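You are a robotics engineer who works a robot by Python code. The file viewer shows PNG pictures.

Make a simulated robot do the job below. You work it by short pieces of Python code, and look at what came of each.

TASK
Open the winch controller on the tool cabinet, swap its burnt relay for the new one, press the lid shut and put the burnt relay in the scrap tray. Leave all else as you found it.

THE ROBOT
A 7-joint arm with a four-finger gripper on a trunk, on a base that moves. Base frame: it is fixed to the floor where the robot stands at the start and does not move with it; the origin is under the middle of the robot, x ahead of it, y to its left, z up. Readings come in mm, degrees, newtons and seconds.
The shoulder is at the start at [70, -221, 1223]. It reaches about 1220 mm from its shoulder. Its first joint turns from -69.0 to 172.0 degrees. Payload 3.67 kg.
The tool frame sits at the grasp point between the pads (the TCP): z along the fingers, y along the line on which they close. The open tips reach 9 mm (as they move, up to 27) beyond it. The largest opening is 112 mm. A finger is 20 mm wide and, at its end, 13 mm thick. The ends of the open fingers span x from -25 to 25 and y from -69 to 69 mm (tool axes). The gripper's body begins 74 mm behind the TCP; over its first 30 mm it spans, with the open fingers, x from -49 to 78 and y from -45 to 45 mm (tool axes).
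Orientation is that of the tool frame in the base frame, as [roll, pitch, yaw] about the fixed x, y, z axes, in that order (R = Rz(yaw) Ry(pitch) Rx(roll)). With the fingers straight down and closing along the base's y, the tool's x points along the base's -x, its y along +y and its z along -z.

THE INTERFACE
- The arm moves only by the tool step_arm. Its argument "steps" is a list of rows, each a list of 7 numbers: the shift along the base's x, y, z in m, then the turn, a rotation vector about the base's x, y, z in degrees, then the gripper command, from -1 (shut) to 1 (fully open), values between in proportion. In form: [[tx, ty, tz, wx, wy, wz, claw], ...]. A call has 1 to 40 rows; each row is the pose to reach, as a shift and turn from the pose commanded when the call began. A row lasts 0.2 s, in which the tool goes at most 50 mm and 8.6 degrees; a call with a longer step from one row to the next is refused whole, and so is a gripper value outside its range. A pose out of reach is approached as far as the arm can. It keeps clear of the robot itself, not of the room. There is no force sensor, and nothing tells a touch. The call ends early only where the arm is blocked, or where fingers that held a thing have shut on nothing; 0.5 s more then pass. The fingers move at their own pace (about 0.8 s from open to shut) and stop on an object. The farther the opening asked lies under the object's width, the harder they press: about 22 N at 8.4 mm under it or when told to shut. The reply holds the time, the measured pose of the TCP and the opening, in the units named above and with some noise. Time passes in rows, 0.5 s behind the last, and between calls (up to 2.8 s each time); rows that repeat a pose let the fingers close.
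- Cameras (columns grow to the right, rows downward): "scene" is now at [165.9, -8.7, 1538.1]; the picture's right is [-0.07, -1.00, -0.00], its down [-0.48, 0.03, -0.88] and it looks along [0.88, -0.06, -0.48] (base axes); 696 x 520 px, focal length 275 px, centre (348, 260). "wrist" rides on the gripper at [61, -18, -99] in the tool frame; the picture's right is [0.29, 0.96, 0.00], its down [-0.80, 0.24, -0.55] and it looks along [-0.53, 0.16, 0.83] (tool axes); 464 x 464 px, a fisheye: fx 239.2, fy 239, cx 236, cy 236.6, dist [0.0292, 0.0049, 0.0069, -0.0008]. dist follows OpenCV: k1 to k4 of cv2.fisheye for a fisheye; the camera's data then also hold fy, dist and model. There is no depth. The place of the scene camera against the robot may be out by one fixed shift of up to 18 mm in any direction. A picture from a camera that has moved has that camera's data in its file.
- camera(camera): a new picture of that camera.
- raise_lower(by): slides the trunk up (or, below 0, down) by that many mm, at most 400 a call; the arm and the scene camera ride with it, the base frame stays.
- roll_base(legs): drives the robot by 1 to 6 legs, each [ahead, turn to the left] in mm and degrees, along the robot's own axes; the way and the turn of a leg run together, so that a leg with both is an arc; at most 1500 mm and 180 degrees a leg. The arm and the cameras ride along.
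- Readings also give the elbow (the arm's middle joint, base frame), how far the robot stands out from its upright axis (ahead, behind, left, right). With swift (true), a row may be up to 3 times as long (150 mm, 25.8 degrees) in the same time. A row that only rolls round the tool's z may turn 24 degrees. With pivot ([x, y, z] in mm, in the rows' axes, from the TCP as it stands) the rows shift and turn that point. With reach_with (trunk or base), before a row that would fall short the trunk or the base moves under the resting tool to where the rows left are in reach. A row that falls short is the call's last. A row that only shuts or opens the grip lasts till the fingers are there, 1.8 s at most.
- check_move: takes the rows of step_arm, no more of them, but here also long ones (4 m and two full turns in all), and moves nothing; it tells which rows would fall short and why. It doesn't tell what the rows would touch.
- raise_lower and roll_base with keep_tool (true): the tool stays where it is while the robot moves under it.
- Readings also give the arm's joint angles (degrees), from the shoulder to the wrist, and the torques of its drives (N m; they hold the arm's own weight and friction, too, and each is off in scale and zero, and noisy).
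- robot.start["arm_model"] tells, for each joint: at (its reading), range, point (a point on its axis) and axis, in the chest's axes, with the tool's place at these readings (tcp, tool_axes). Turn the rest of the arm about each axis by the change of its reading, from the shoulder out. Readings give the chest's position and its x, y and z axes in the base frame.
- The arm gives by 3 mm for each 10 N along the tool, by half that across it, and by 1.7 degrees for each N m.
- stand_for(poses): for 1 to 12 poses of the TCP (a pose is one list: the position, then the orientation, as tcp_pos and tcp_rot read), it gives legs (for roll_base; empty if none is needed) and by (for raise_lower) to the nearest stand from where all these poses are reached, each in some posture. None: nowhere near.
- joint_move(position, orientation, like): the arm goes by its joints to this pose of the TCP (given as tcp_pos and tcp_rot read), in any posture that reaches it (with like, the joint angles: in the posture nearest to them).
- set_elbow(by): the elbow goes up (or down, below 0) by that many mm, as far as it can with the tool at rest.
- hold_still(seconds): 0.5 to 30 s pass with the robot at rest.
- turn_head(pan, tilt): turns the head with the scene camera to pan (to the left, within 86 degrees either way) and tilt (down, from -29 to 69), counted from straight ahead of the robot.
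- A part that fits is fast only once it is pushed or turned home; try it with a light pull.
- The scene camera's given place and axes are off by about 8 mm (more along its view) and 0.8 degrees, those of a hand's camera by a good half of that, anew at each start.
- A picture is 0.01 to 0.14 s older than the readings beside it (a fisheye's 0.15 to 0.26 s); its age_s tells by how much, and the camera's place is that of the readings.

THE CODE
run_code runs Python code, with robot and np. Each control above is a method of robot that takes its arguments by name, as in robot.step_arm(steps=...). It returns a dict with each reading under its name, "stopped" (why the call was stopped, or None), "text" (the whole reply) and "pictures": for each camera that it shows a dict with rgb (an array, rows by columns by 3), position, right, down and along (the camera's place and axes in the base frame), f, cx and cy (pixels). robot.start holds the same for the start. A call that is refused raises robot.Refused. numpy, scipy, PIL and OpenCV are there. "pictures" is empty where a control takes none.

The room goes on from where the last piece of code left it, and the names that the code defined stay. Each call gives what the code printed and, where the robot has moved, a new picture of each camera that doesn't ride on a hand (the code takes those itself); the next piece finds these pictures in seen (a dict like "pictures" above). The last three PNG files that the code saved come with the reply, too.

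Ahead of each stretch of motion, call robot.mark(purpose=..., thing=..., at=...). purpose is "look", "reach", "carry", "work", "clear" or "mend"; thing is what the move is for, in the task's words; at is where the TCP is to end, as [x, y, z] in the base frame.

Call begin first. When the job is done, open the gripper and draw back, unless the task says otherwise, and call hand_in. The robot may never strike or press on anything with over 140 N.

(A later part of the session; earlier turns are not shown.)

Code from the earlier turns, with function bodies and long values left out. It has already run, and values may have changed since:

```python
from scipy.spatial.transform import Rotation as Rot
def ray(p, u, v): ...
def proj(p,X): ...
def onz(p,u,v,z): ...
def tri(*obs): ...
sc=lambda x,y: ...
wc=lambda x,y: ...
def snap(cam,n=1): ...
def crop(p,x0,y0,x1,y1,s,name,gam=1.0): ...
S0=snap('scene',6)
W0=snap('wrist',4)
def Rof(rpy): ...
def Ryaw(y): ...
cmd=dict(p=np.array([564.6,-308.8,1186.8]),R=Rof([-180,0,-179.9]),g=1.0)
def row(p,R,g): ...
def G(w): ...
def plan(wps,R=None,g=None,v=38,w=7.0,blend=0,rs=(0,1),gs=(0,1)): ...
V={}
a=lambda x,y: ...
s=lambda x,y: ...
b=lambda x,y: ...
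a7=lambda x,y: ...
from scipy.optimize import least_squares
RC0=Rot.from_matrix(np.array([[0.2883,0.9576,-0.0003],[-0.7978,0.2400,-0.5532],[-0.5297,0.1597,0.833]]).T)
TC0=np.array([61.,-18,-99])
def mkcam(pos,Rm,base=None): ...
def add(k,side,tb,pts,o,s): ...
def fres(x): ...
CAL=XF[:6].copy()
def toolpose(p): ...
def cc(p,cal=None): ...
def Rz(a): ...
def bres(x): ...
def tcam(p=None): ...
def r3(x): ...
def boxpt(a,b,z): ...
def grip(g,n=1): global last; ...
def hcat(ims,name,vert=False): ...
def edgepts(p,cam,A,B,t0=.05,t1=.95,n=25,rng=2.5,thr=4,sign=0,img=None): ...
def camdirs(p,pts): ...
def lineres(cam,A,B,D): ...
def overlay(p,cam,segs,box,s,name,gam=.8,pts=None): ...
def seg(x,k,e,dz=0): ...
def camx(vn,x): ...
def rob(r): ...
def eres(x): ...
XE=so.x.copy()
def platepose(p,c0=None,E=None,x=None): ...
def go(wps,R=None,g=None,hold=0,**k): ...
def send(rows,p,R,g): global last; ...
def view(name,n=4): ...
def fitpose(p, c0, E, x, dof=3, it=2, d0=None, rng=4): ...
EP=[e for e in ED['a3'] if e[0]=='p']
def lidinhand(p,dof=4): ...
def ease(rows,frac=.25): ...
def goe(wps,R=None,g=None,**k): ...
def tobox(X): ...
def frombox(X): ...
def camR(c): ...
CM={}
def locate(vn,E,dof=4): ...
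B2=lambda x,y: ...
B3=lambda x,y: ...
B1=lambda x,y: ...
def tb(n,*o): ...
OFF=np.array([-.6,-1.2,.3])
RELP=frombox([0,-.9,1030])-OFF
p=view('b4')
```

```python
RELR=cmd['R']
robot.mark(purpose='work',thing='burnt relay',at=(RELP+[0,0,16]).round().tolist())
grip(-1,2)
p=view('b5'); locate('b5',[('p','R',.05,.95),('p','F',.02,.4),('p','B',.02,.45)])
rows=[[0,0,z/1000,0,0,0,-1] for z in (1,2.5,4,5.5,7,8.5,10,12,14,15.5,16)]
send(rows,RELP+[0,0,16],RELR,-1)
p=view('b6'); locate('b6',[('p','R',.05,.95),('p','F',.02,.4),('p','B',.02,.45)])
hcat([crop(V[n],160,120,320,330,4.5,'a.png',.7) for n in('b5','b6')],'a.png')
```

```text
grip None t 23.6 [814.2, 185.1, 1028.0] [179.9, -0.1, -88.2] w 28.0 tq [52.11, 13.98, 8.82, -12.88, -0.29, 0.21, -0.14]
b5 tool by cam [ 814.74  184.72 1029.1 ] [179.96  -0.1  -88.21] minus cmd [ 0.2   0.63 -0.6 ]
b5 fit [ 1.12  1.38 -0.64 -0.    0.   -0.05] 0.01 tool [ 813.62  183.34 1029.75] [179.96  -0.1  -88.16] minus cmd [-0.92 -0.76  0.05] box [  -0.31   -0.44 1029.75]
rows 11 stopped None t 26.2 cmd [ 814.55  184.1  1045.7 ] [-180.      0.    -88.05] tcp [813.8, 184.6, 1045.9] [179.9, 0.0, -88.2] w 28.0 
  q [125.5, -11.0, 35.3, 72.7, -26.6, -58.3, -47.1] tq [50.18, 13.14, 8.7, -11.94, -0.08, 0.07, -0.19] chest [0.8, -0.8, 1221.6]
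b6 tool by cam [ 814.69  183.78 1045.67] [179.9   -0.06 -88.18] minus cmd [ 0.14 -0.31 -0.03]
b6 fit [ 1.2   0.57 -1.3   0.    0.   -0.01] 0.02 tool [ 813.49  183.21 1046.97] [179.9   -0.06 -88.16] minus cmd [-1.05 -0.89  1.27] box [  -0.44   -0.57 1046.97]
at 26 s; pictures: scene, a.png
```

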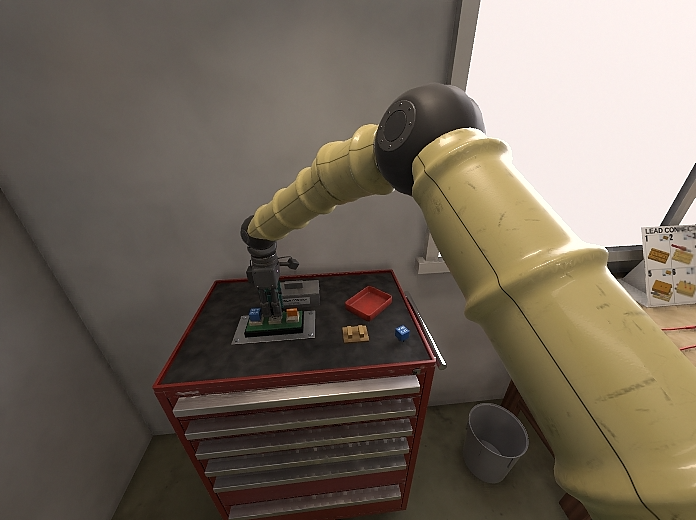

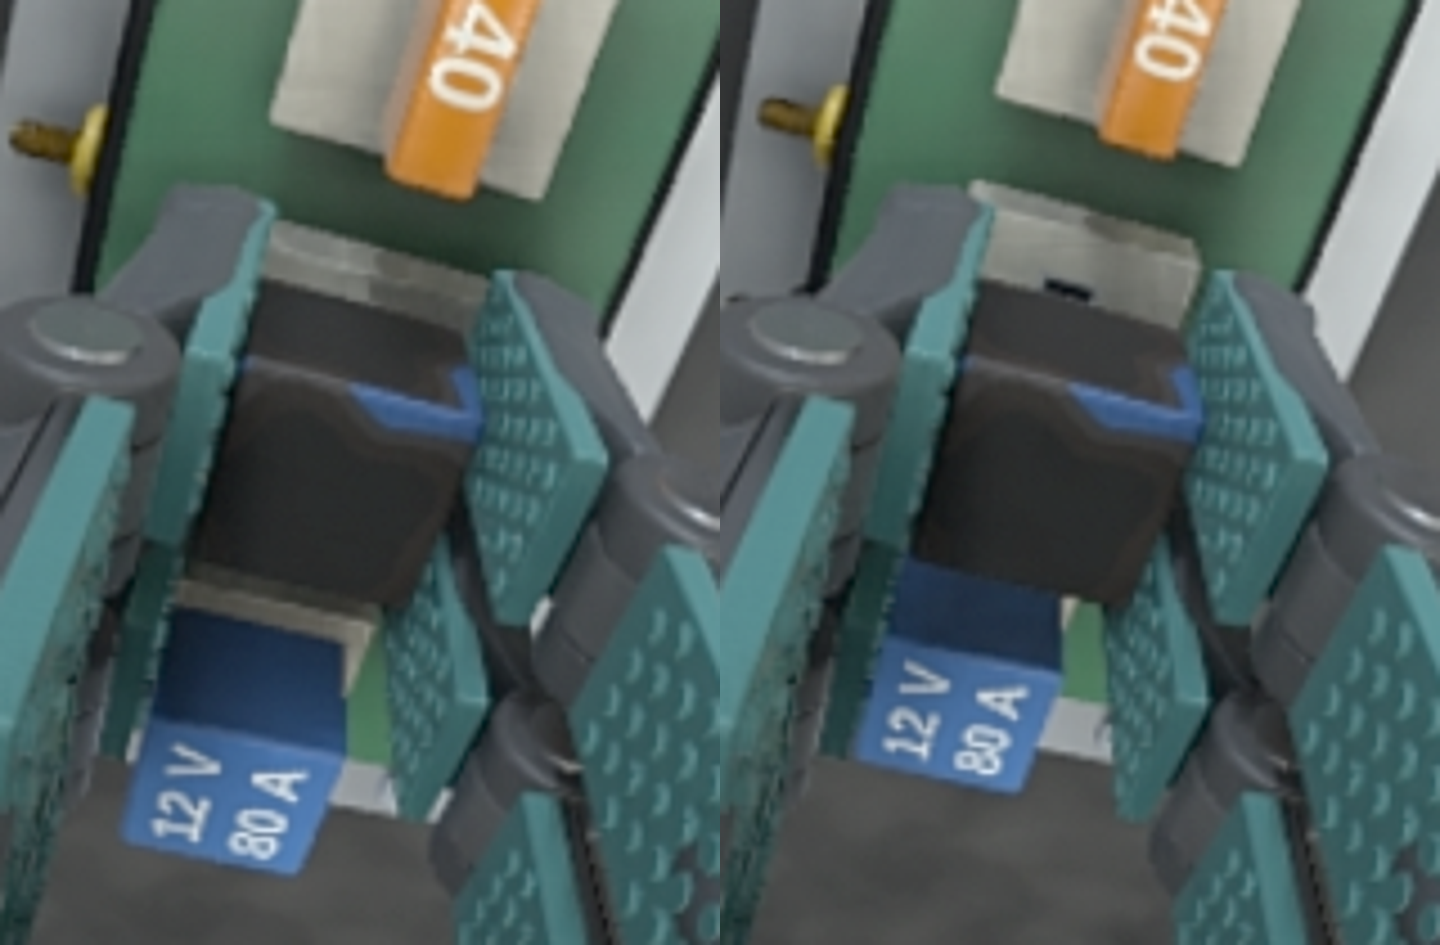

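```python
robot.mark(purpose='carry',thing='burnt relay',at=[822,20,1003])
goe([RELP+[0,0,75]],v=25)
p=view('b7',8); locate('b7',[('p','R',.05,.95),('p','F',.02,.4),('p','B',.02,.45)])
crop(p,0,0,464,464,2,'a.png',.8); crop(p,205,115,280,200,12,'b.png',.8)
S2=snap('scene',8); crop(S2,235,270,315,345,13,'c.png',.6)
```

```text
rows 6 stopped None t 27.6 cmd [ 814.55  184.1  1104.7 ] [-180.      0.    -88.05] tcp [814.3, 185.3, 1104.2] [179.9, -0.1, -88.2] w 28.0 
  q [128.8, -10.1, 36.7, 71.7, -25.2, -62.6, -48.0] tq [49.11, 14.29, 8.88, -12.48, -0.02, 0.08, -0.18] chest [0.7, -0.8, 1221.6]
b7 tool by cam [ 813.62  184.3  1104.74] [179.9    0.   -88.22] minus cmd [-0.92  0.2   0.04]
b7 fit [ 0.87  1.44 -1.31  0.    0.   -0.05] 0.01 tool [ 812.75  182.86 1106.05] [179.9    0.   -88.17] minus cmd [-1.79 -1.24  1.35] box [  -1.19   -0.89 1106.05]
at 28 s; pictures: scene, a.png, b.png, c.png
```

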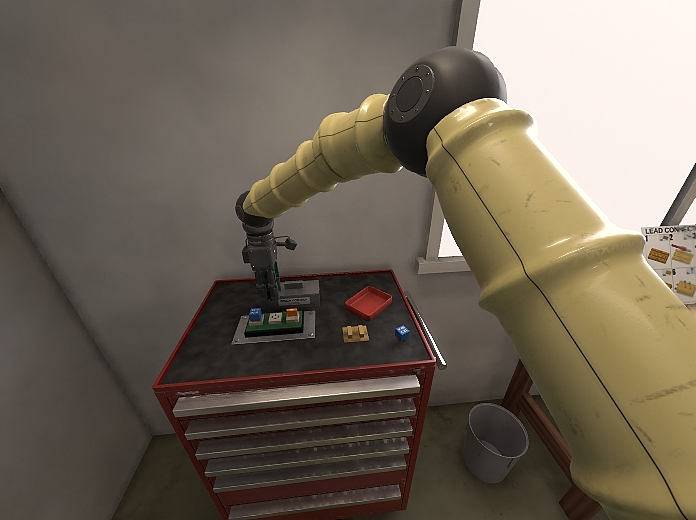

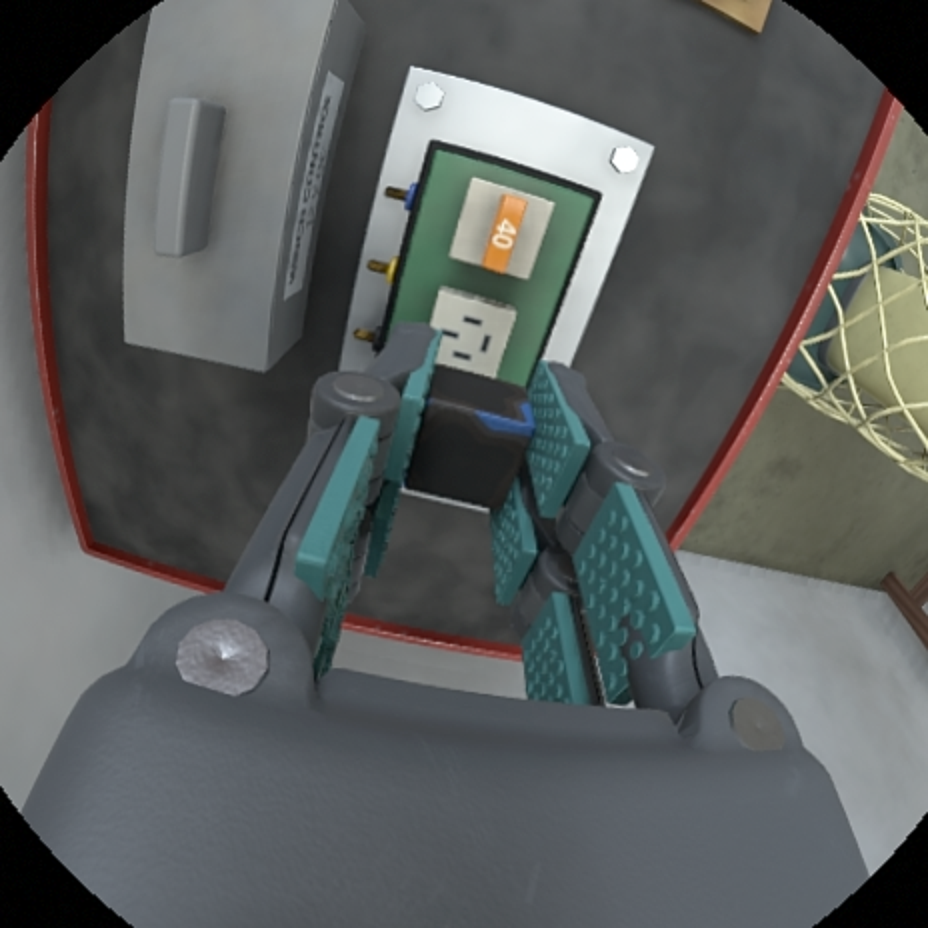

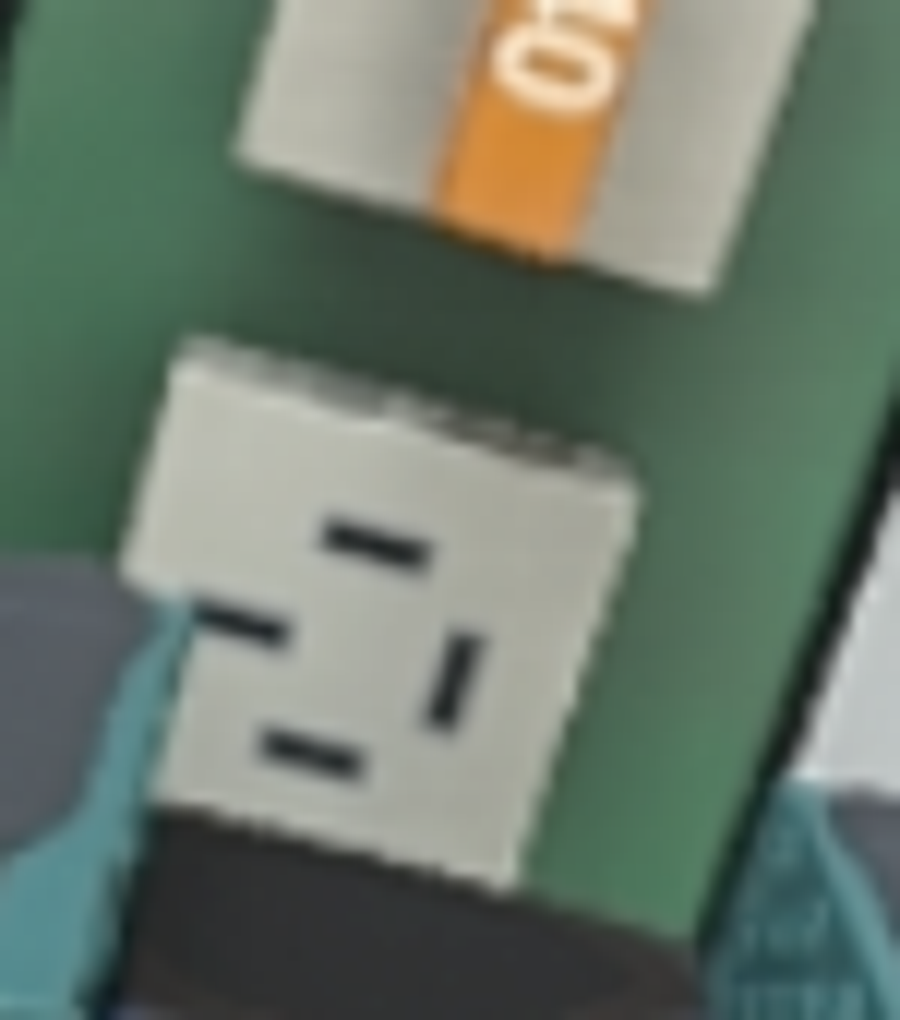

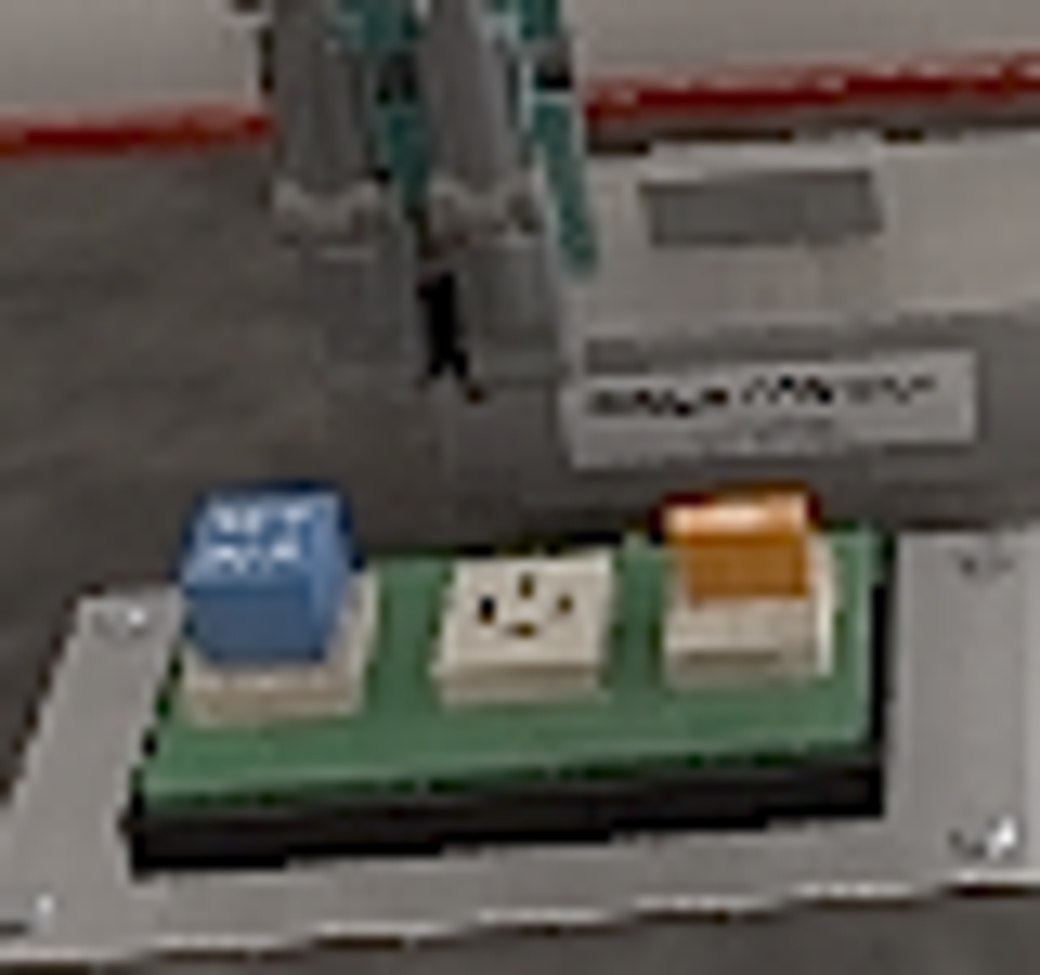

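```python
B7=lambda x,y:(CM['b7'],205+x/12,115+y/12)
for n,q in dict(R=(376,546),L=(311,756),F=(455,682),Bend=(290,636),Rend1=(324,533),Rend2=(430,560),cBR=(173,362),cFR=(640,487)).items(): print(n,tobox(onz(*B7(*q),999)))
print(tri((CM['b7'],124/2,343/2),(CM['b3'],128/2.5,445/2.5),(CM['b4'],24/2.5,521/2.5)))
print(tri((CM['b7'],266/2,371/2),(CM['b4'],236/2.5,578/2.5)))
print('lid top parked',CM['b2']['t'][2]-(1063-XE[8]+.76),CM['b1']['t'][2]-(1063-XE[8]+.9))
# re-fit the scene camera on known points
PTS=[(frombox([-XE[3],-XE[4],XE[5]]),(225+1082/12,285+634/12)),(frombox([XE[3],-XE[4],XE[5]]),(225+1080/12,285+311/12)),(frombox([-XE[3],XE[4],XE[5]]),(225+76/12,285+711/12)),
(frombox([-XE[6],-XE[7],XE[8]]),(225+911/12,285+347/12)),(frombox([-XE[6],XE[7],XE[8]]),(225+196/12,285+400/12)),(frombox([XE[6],XE[7],XE[8]]),(225+258/12,285+192/12)),(frombox([XE[6],-XE[7],XE[8]]),(225+922/12,285+146/12))]
c1=camx('a1',XE)
for q,sq in (((645,186),(170,752)),((516,184),(144,566)),((649,43),(470,726)),((516,43),(436,542))):
    PTS.append((onz(c1,q[0]/2.5,q[1]/2.5,966),(330+sq[0]/12,280+sq[1]/12)))
def scam(x,p=S0): return mkcam(p['position']+x[:3],Rot.from_rotvec(x[3:],degrees=True)*camR(p),p)
so=least_squares(lambda x:np.r_[np.concatenate([(proj(scam(x),X)[0]-q)/.4 for X,q in PTS]),x[:3]/12,x[3:]/.6],np.zeros(6)); XS=so.x; print(XS,so.fun*.4)
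print('new relay top',tri((scam(XS),330+868/12,280+598/12),(cc(W0),240+219/5,190+418/5)))
for z in (996,998,1000):
    print([onz(scam(XS),330+x/12,280+y/12,z) for x,y in((779,583),(875,533),(958,610),(863,662))])
    print([onz(cc(W0),240+x/5,190+y/5,z) for x,y in((261,381),(266,445),(181,457),(172,393))])
```

```text
R [ -0.19  -9.84 999.  ]
L [ -0.14   7.37 999.  ]
F [ -8.82  -1.35 999.  ]
Bend [  3.96  -1.36 999.  ]
Rend1 [  3.73  -9.73 999.  ]
Rend2 [ -4.29  -9.93 999.  ]
cBR [ 17.66 -19.16 999.  ]
cFR [-17.27 -19.74 999.  ]
(array([ 976.12,  223.04, 1012.28]), [0.5, 0.6, 0.2])
(array([ 897.49,  218.33, 1012.97]), [0.0, 0.0])
lid top parked 1014.1700546758161 1014.524107056246
[ 8.14 17.14 -6.47  0.5   0.23  0.06] [-0.04 -0.09  0.08 -0.2   0.04  0.45 -0.16 -0.19 -0.38 -0.12  0.58 -0.14
  0.06 -0.13  0.02 -0.1   0.3   0.37  0.22 -0.22 -0.75  0.39  0.27  0.57
 -0.22  0.33  0.15  0.04]
new relay top (array([ 733.2 , -175.67,  997.53]), [0.7, 0.7])
[array([ 742.33, -156.92,  996.  ]), array([ 757.18, -183.12,  996.  ]), array([ 730.4 , -195.77,  996.  ]), array([ 715.83, -170.17,  996.  ])]
[array([ 714.8 , -168.43,  996.  ]), array([ 740.7 , -154.35,  996.  ]), array([ 753.62, -180.59,  996.  ]), array([ 727.5 , -194.72,  996.  ])]
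[array([ 740.21, -156.3 ,  998.  ]), array([ 755.  , -182.41,  998.  ]), array([ 728.33, -195.01,  998.  ]), array([ 713.81, -169.5 ,  998.  ])]
[array([ 713.32, -169.53,  998.  ]), array([ 739.04, -155.55,  998.  ]), array([ 751.87, -181.6 ,  998.  ]), array([ 725.93, -195.63,  998.  ])]
[array([ 738.09, -155.69, 1000.  ]), array([ 752.82, -181.69, 1000.  ]), array([ 726.25, -194.25, 1000.  ]), array([ 711.79, -168.83, 1000.  ])]
[array([ 711.83, -170.62, 1000.  ]), array([ 737.38, -156.74, 1000.  ]), array([ 750.12, -182.61, 1000.  ]), array([ 724.35, -196.55, 1000.  ])]
at 28 s; pictures: none, as the robot has not moved
```

```python
SC=scam(XS)
TR=[onz(SC,330+x/12,280+y/12,986) for x,y in((180,272),(467,68),(748,192),(466,424))]; print(TR,onz(c1,320/2.5,160/2.5,986))
PARK=np.array([822,22,1000.8]); PARKR=Ryaw(-178)
robot.mark(purpose='carry',thing='burnt relay',at=PARK.round().tolist())
rows,p_,R_,g_=plan([[822,22,1098],PARK+[0,0,7]],PARKR,v=24,w=8.2,blend=55,rs=(0,.93))
rows+=[row(PARK+[0,0,3],PARKR,-1),row(PARK+[0,0,.7],PARKR,-1),row(PARK,PARKR,-1)]
c=robot.check_move(steps=rows)['text']; print(c)
if 'every row is in reach' in c:
    send(rows,PARK,PARKR,-1)
    p=view('c1'); crop(p,0,0,464,464,2,'a.png',.8)
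    S2=snap('scene',6); crop(S2,300,280,430,355,10,'b.png',.6)
    hcat([crop(V[n],180,150,300,290,5,'c.png',.6) for n in('b7','c1')],'c.png')
```

```text
[array([882.99, -26.27, 986.  ]), array([ 973.07, -116.01,  986.  ]), array([ 906.18, -185.19,  986.  ]), array([815.4 , -94.22, 986.  ])] [879.21 -26.9  986.  ]
every row is in reach
rows 17 stopped None t 31.1 cmd [ 822.    22.  1000.8] [ 180.    0. -178.] tcp [820.5, 23.4, 1000.8] [-179.9, -0.2, -178.0] w 28.0 
  q [131.4, -12.6, 13.1, 84.4, -2.4, -46.0, 17.7] tq [50.23, 11.69, 2.08, -11.16, -0.16, 0.19, -0.21] chest [0.8, -0.9, 1221.6]
c1 tool by cam [821.61  22.35 999.8 ] [-179.95    0.01 -177.89] minus cmd [-0.39  0.35 -1.  ]
at 31 s; pictures: scene, a.png, b.png, c.png
```

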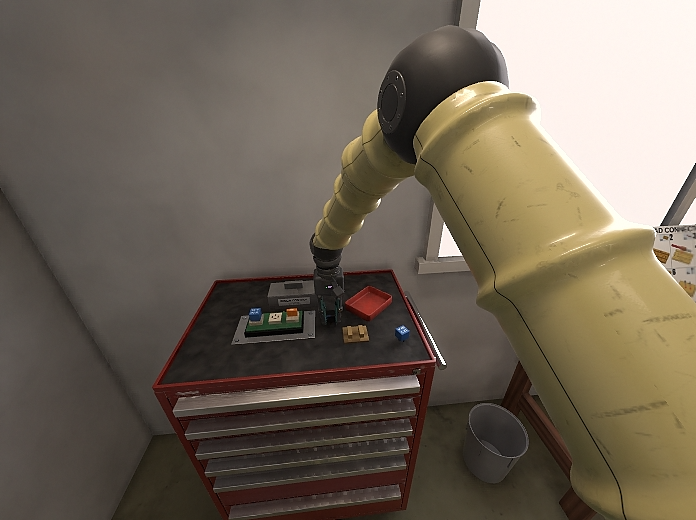

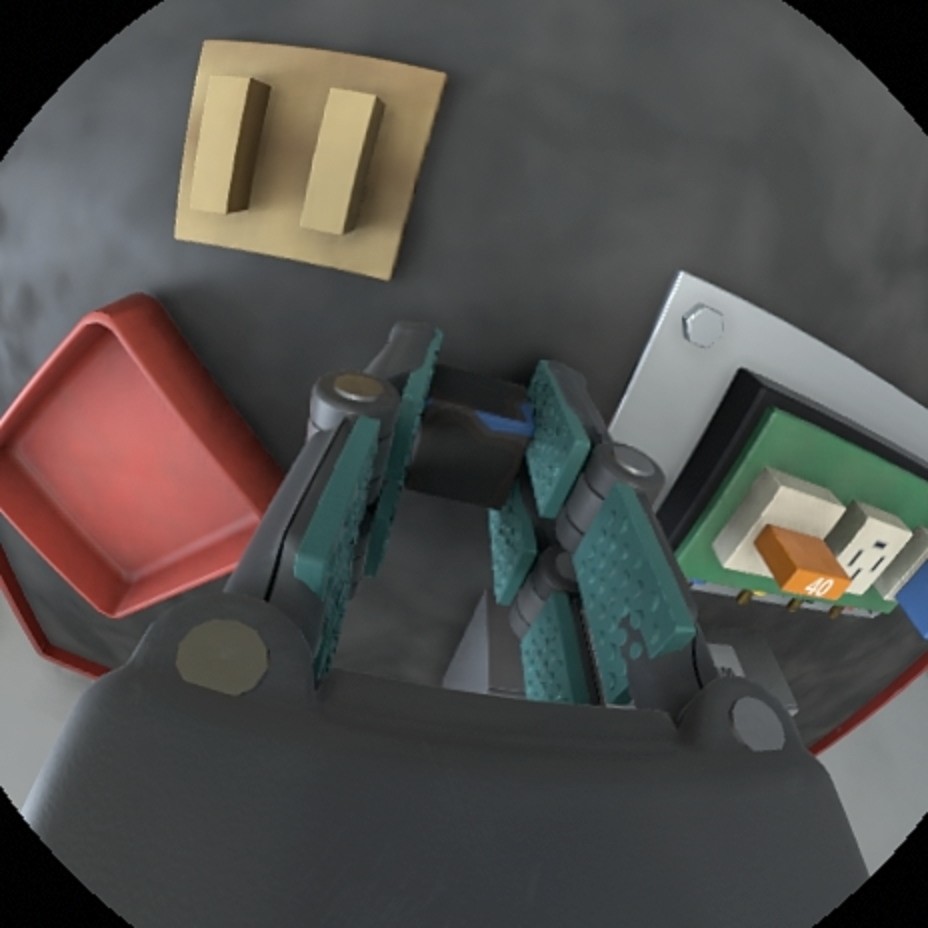

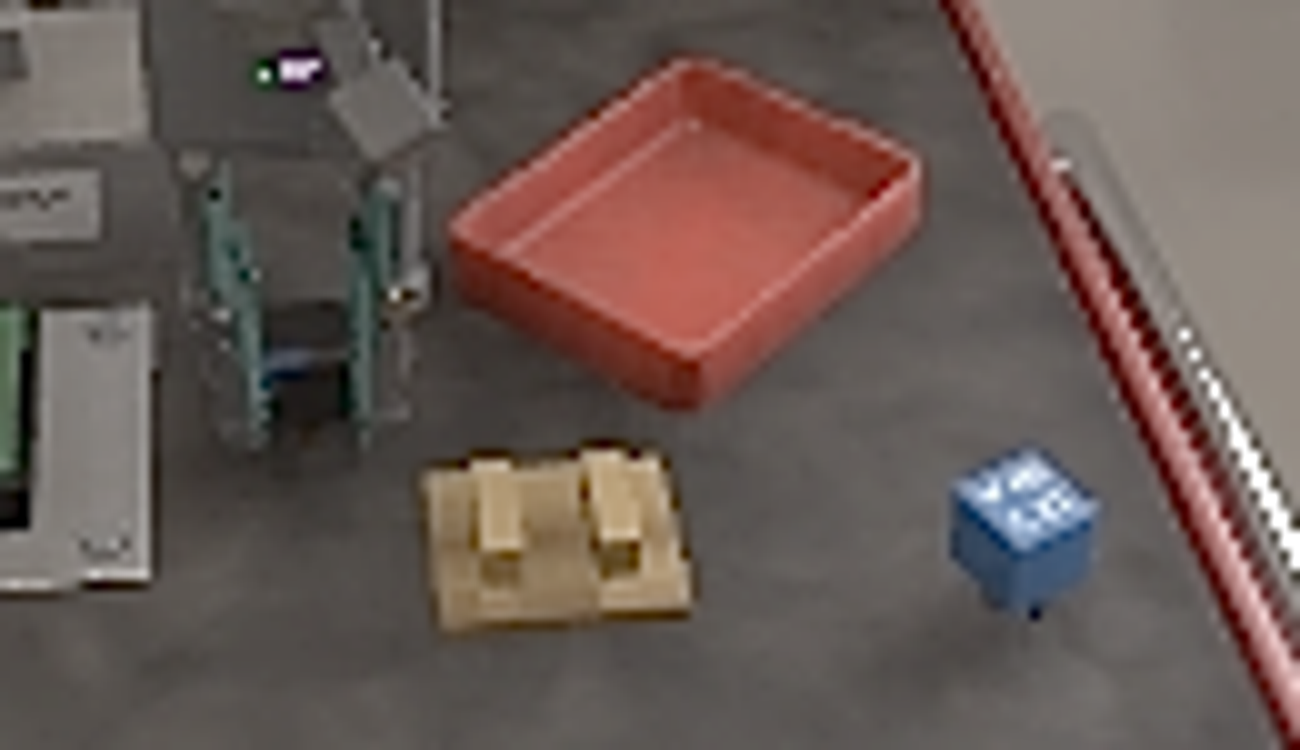

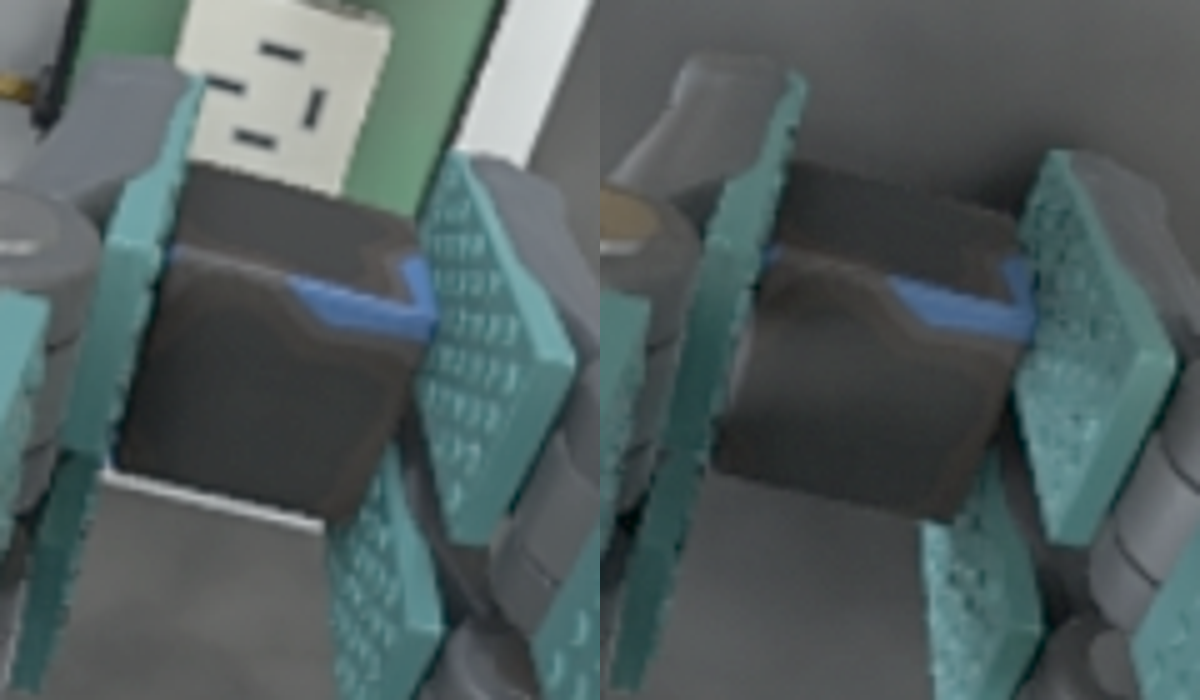

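```python
robot.mark(purpose='clear',thing='burnt relay',at=[822,22,1045])
grip(G(48))
p=view('c2'); 
robot.mark(purpose='reach',thing='new relay',at=[733,-175,1003])
goe([[822,22,1048],[818,-55,1048]],Ryaw(118.5),v=22,w=8.3,blend=16,rs=(.25,1))
p=view('c3',8); crop(p,0,0,464,464,2.5,'a.png',.8)
u,v=proj(cc(p),[733.5,-175.5,978])[0].astype(int); crop(p,max(u-35,0),v-35,u+35,v+35,13,'b.png',.7)
hcat([crop(V[n],180,150,300,290,5,'c.png',.6) for n in('c1','c2')],'c.png')
```

```text
grip None t 31.7 [820.6, 23.1, 1000.8] [-179.9, -0.2, -178.0] w 48.5 tq [49.16, 11.66, 2.13, -11.11, -0.09, 0.12, -0.16]
c2 tool by cam [821.73  21.98 999.91] [-179.96    0.02 -177.89] minus cmd [-0.27 -0.02 -0.89]
rows 14 stopped None t 35.3 cmd [ 818.  -55. 1048.] [180.    0.  118.5] tcp [816.9, -55.3, 1047.2] [180.0, 0.1, 118.4] w 48.5 
  q [137.0, -13.5, 4.1, 88.8, 9.5, -47.2, 67.4] tq [47.35, 10.93, -0.84, -11.18, -0.02, 0.22, -0.18] chest [0.6, -0.9, 1221.7]
c3 tool by cam [ 817.31  -54.86 1046.29] [179.84   0.04 118.38] minus cmd [-0.69  0.14 -1.71]
at 35 s; pictures: scene, a.png, b.png, c.png
```

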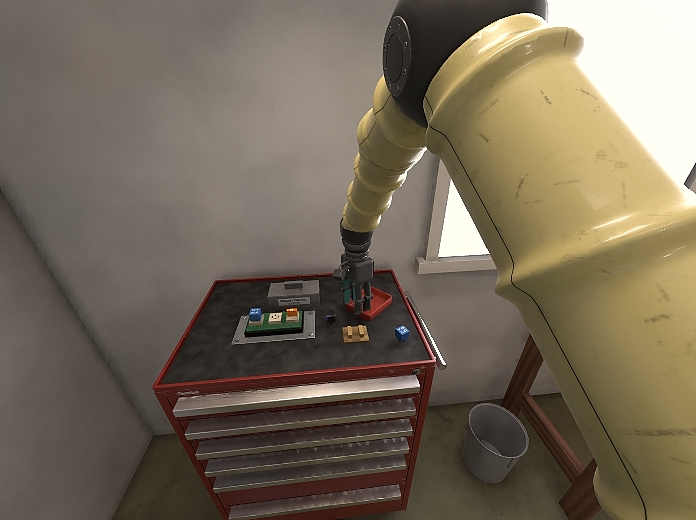

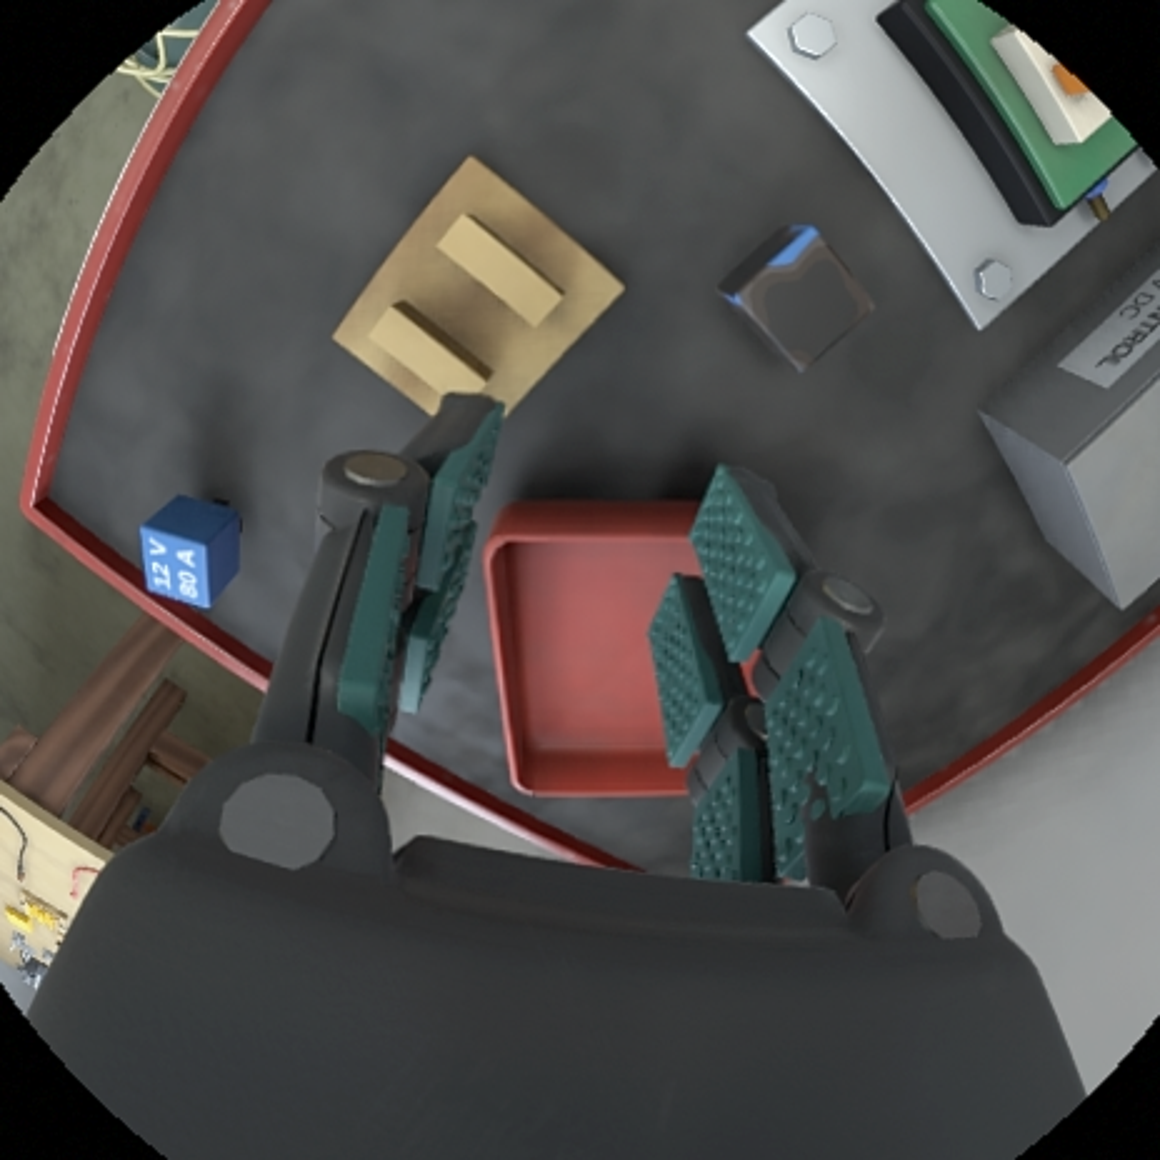

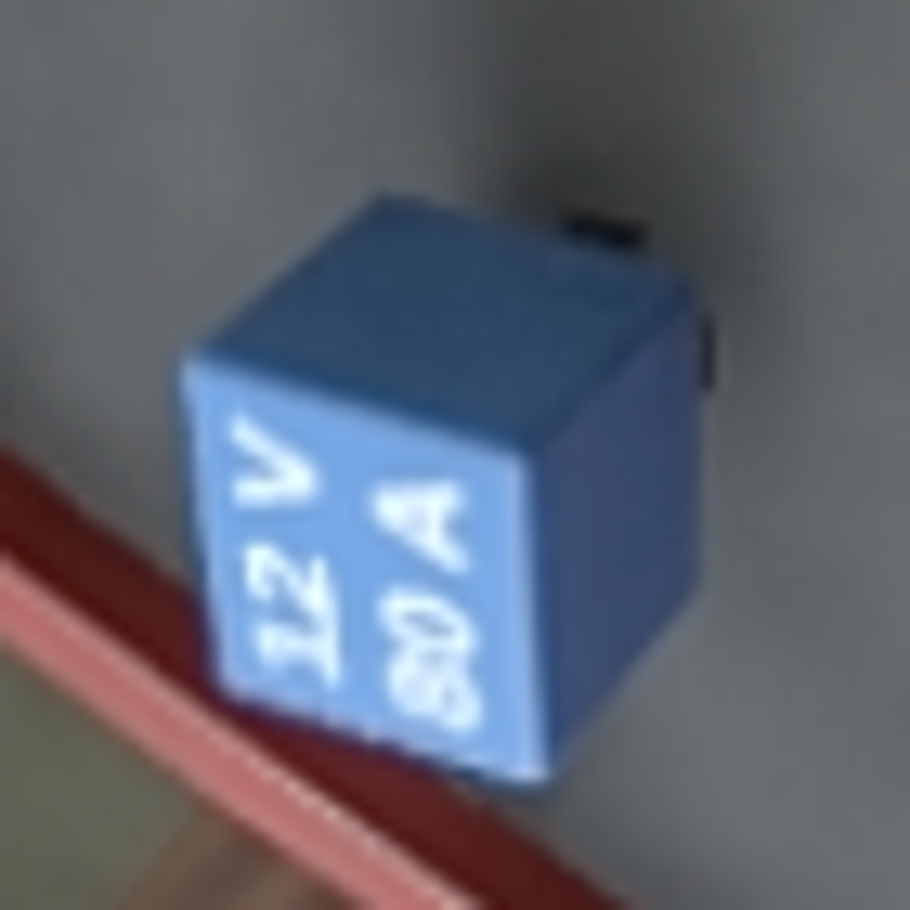

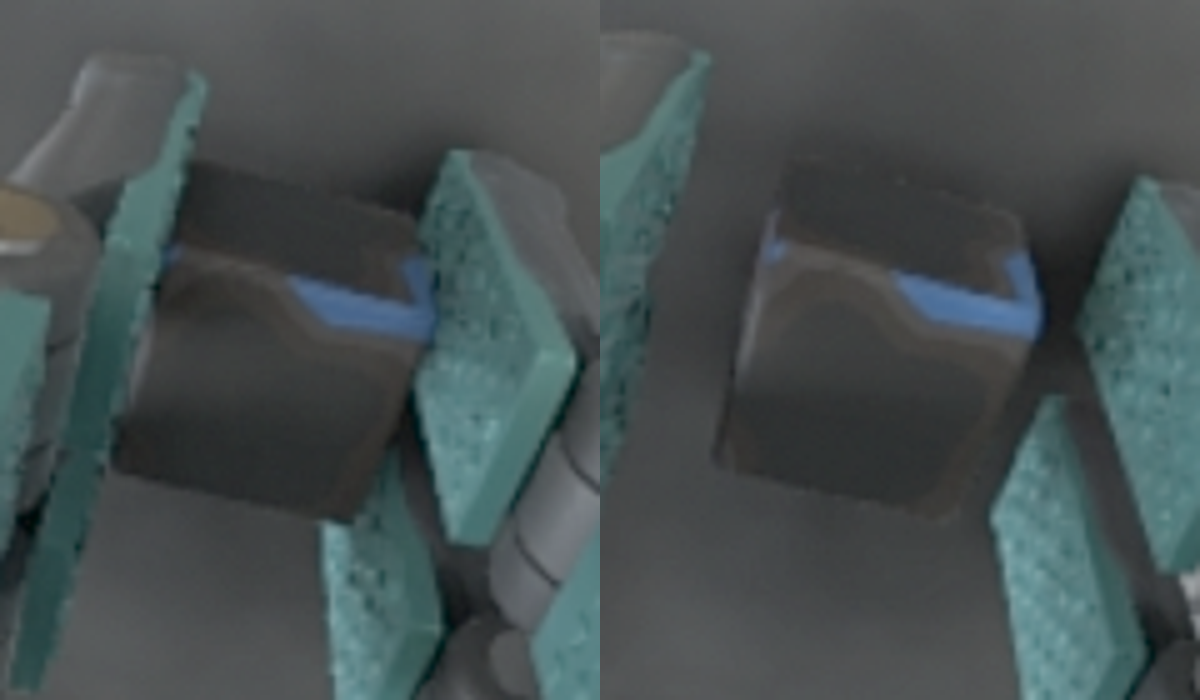

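```python
locate('c3',[('p','R',.05,.95),('p','F',.01,.06),('p','B',.02,.3)])
C3=lambda x,y:(cc(V['c3']),u-35+x/13,v-35+y/13)
cs=[(178,352),(535,450),(555,788),(222,692)]
for z in (996,997,998):
    Q=np.array([onz(*C3(*q),z) for q in cs]); print(z,Q.mean(0),[ (round(np.linalg.norm(Q[(i+1)%4]-Q[i]),1),round(np.degrees(np.arctan2(*(Q[(i+1)%4]-Q[i])[1::-1])),1)) for i in range(4)])
print(tri(C3(372,570),(cc(W0),240+219/5,190+418/5),(SC,330+868/12,280+598/12)))
NEW=onz(*C3(372,570),996.5); print(NEW)
goe([[NEW[0],NEW[1],1042]],v=30)
p=view('c4',6); crop(p,0,0,464,464,2,'a.png',.8);crop(p,190,140,300,260,8,'b.png',.8)
```

```text
c3 fit [-0.56  2.34 -3.42  0.   -0.   -0.15] 0.06 tool [ 818.5   -57.19 1049.71] [179.84   0.04 118.53] minus cmd [ 0.5  -2.19  1.71] box [  -4.25 -240.99 1049.71]
996 [ 735.06 -171.42  996.  ] [(np.float64(28.5), np.float64(28.2)), (np.float64(27.3), np.float64(-63.2)), (np.float64(28.2), np.float64(-151.0)), (np.float64(27.7), np.float64(117.5))]
997 [ 735.3  -170.32  997.  ] [(np.float64(28.3), np.float64(28.2)), (np.float64(27.2), np.float64(-63.2)), (np.float64(28.0), np.float64(-151.0)), (np.float64(27.5), np.float64(117.5))]
998 [ 735.55 -169.22  998.  ] [(np.float64(28.1), np.float64(28.2)), (np.float64(27.0), np.float64(-63.2)), (np.float64(27.8), np.float64(-151.0)), (np.float64(27.3), np.float64(117.5))]
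(array([ 735.05, -174.74,  994.62]), [1.8, 0.4, 2.2])
[ 735.33 -170.1   996.5 ]
rows 8 stopped None t 37.4 cmd [ 735.33 -170.1  1042.  ] [180.    0.  118.5] tcp [734.4, -169.3, 1040.2] [180.0, 0.1, 118.4] w 48.5 
  q [143.5, -6.2, 0.7, 105.1, 7.4, -38.2, 60.1] tq [42.17, 5.89, -0.2, -9.22, -0.16, 0.19, -0.19] chest [0.7, -0.8, 1221.7]
c4 tool by cam [ 734.98 -170.67 1040.47] [179.8    0.19 118.37] minus cmd [-0.35 -0.58 -1.53]
at 37 s; pictures: scene, a.png, b.png
```

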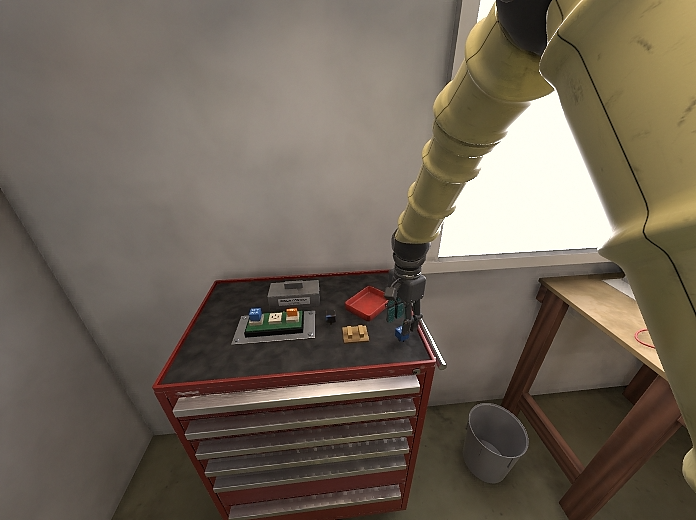

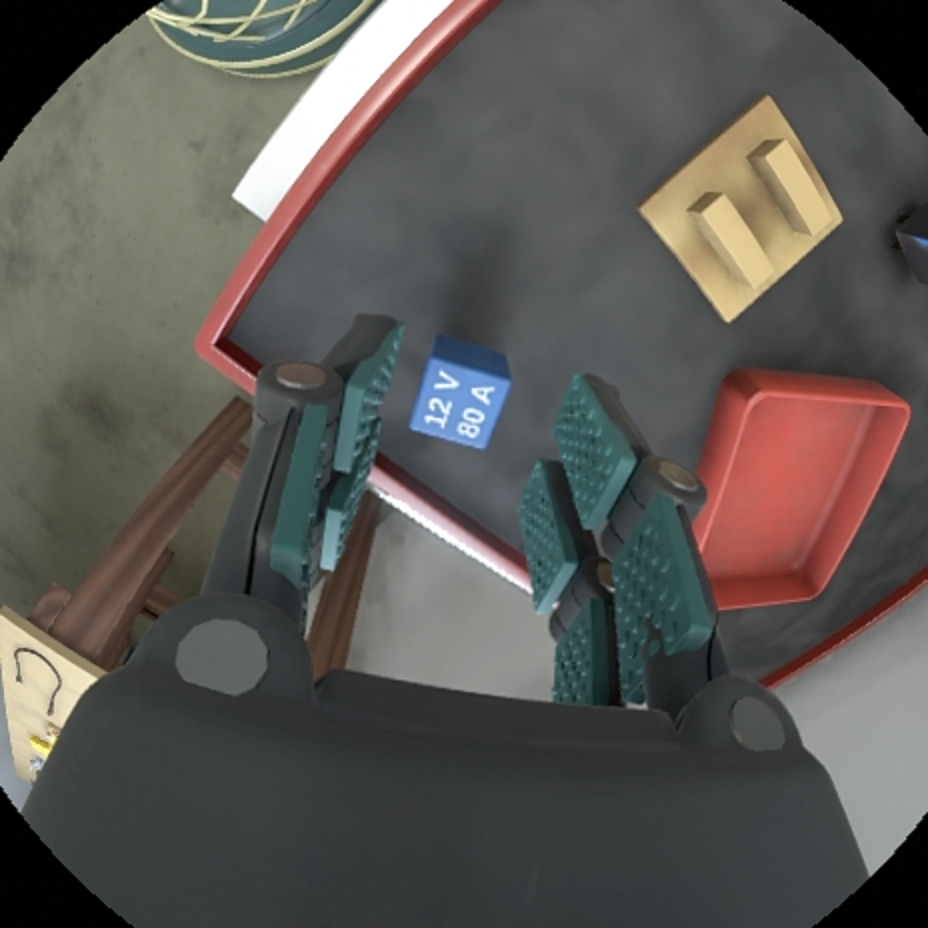

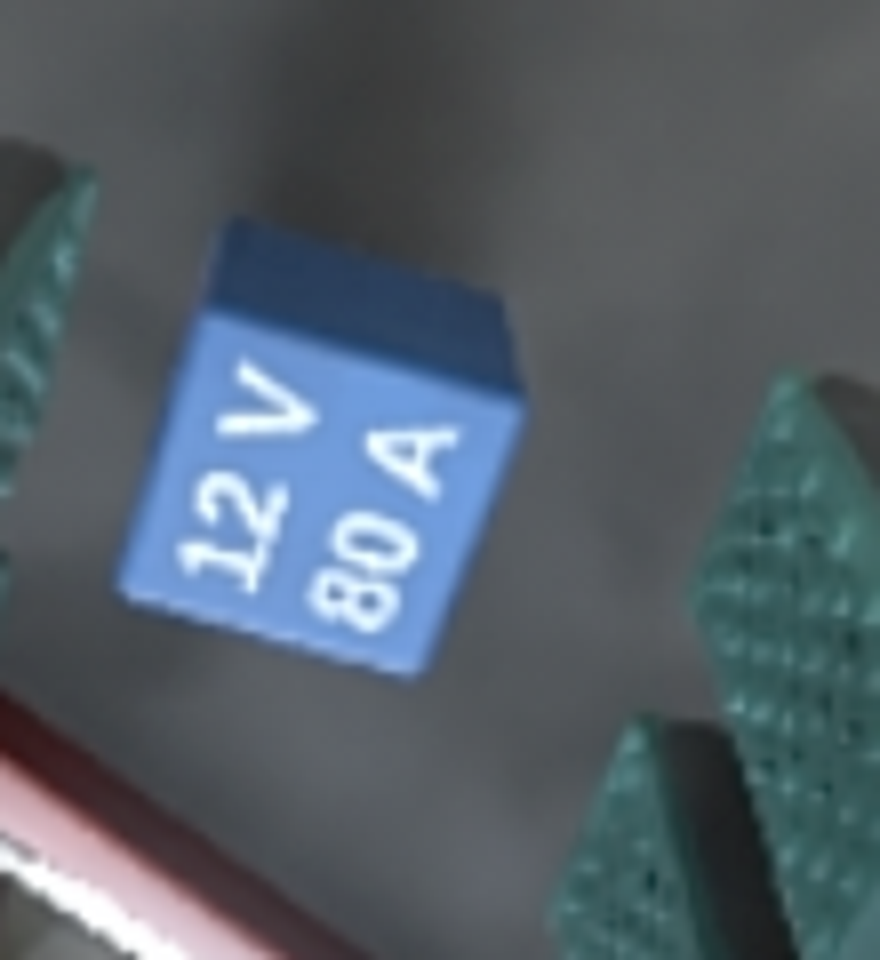

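```python
cs4=[(199,306),(530,399),(420,686),(113,597)]
for q3,q4 in zip(cs,cs4): print(tri(C3(*q3),(cc(V['c4']),190+q4[0]/8,140+q4[1]/8)))
for z in (44,46,48):
    Q=np.array([onz(tcam(),190+q[0]/8,140+q[1]/8,z) for q in cs4]); print(z,Q.mean(0),[ (round(float(np.linalg.norm(Q[(i+1)%4]-Q[i])),1),round(float(np.degrees(np.arctan2(*(Q[(i+1)%4]-Q[i])[1::-1]))),1)) for i in range(4)])
Q=np.array([onz(tcam(),190+q[0]/8,140+q[1]/8,46.5) for q in cs4]).mean(0)
NEWP=cmd['p']+cmd['R'].apply(Q)+[0,0,7.5]; print(NEWP)
goe([NEWP+[0,0,20],NEWP],v=16,blend=10)
p=view('c5',6); crop(p,170,140,320,290,6,'b.png',.8); crop(V['c4'],424,90,464,150,14,'a.png',.6)
```

```text
(array([ 716.03, -168.94,  993.92]), [0.9, 0.9])
(array([ 741.18, -156.1 ,  992.93]), [0.7, 0.7])
(array([ 754.06, -181.35,  993.24]), [1.2, 1.2])
(array([ 728.85, -193.9 ,  993.92]), [0.8, 0.8])
44 [-3.28 -2.19 44.  ] [(27.5, 90.2), (28.4, -179.2), (27.8, -88.0), (27.5, 1.3)]
46 [-4.22 -1.98 46.  ] [(27.9, 90.2), (28.8, -179.2), (28.2, -88.0), (27.9, 1.3)]
48 [-5.15 -1.77 48.  ] [(28.3, 90.2), (29.2, -179.2), (28.5, -88.0), (28.3, 1.3)]
[ 735.76 -174.93 1003.  ]
rows 6 stopped None t 38.8 cmd [ 735.76 -174.93 1003.  ] [180.    0.  118.5] tcp [734.4, -174.3, 1001.6] [180.0, 0.0, 118.4] w 48.5 
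  q [140.1, -5.9, 0.4, 105.2, 7.5, -34.8, 59.5] tq [43.75, 5.49, -0.25, -9.15, -0.13, 0.21, -0.18] chest [0.8, -1.1, 1221.7]
c5 tool by cam [ 735.85 -175.91 1002.98] [179.82   0.02 118.4 ] minus cmd [ 0.09 -0.98 -0.02]
at 39 s; pictures: scene, b.png, a.png
```

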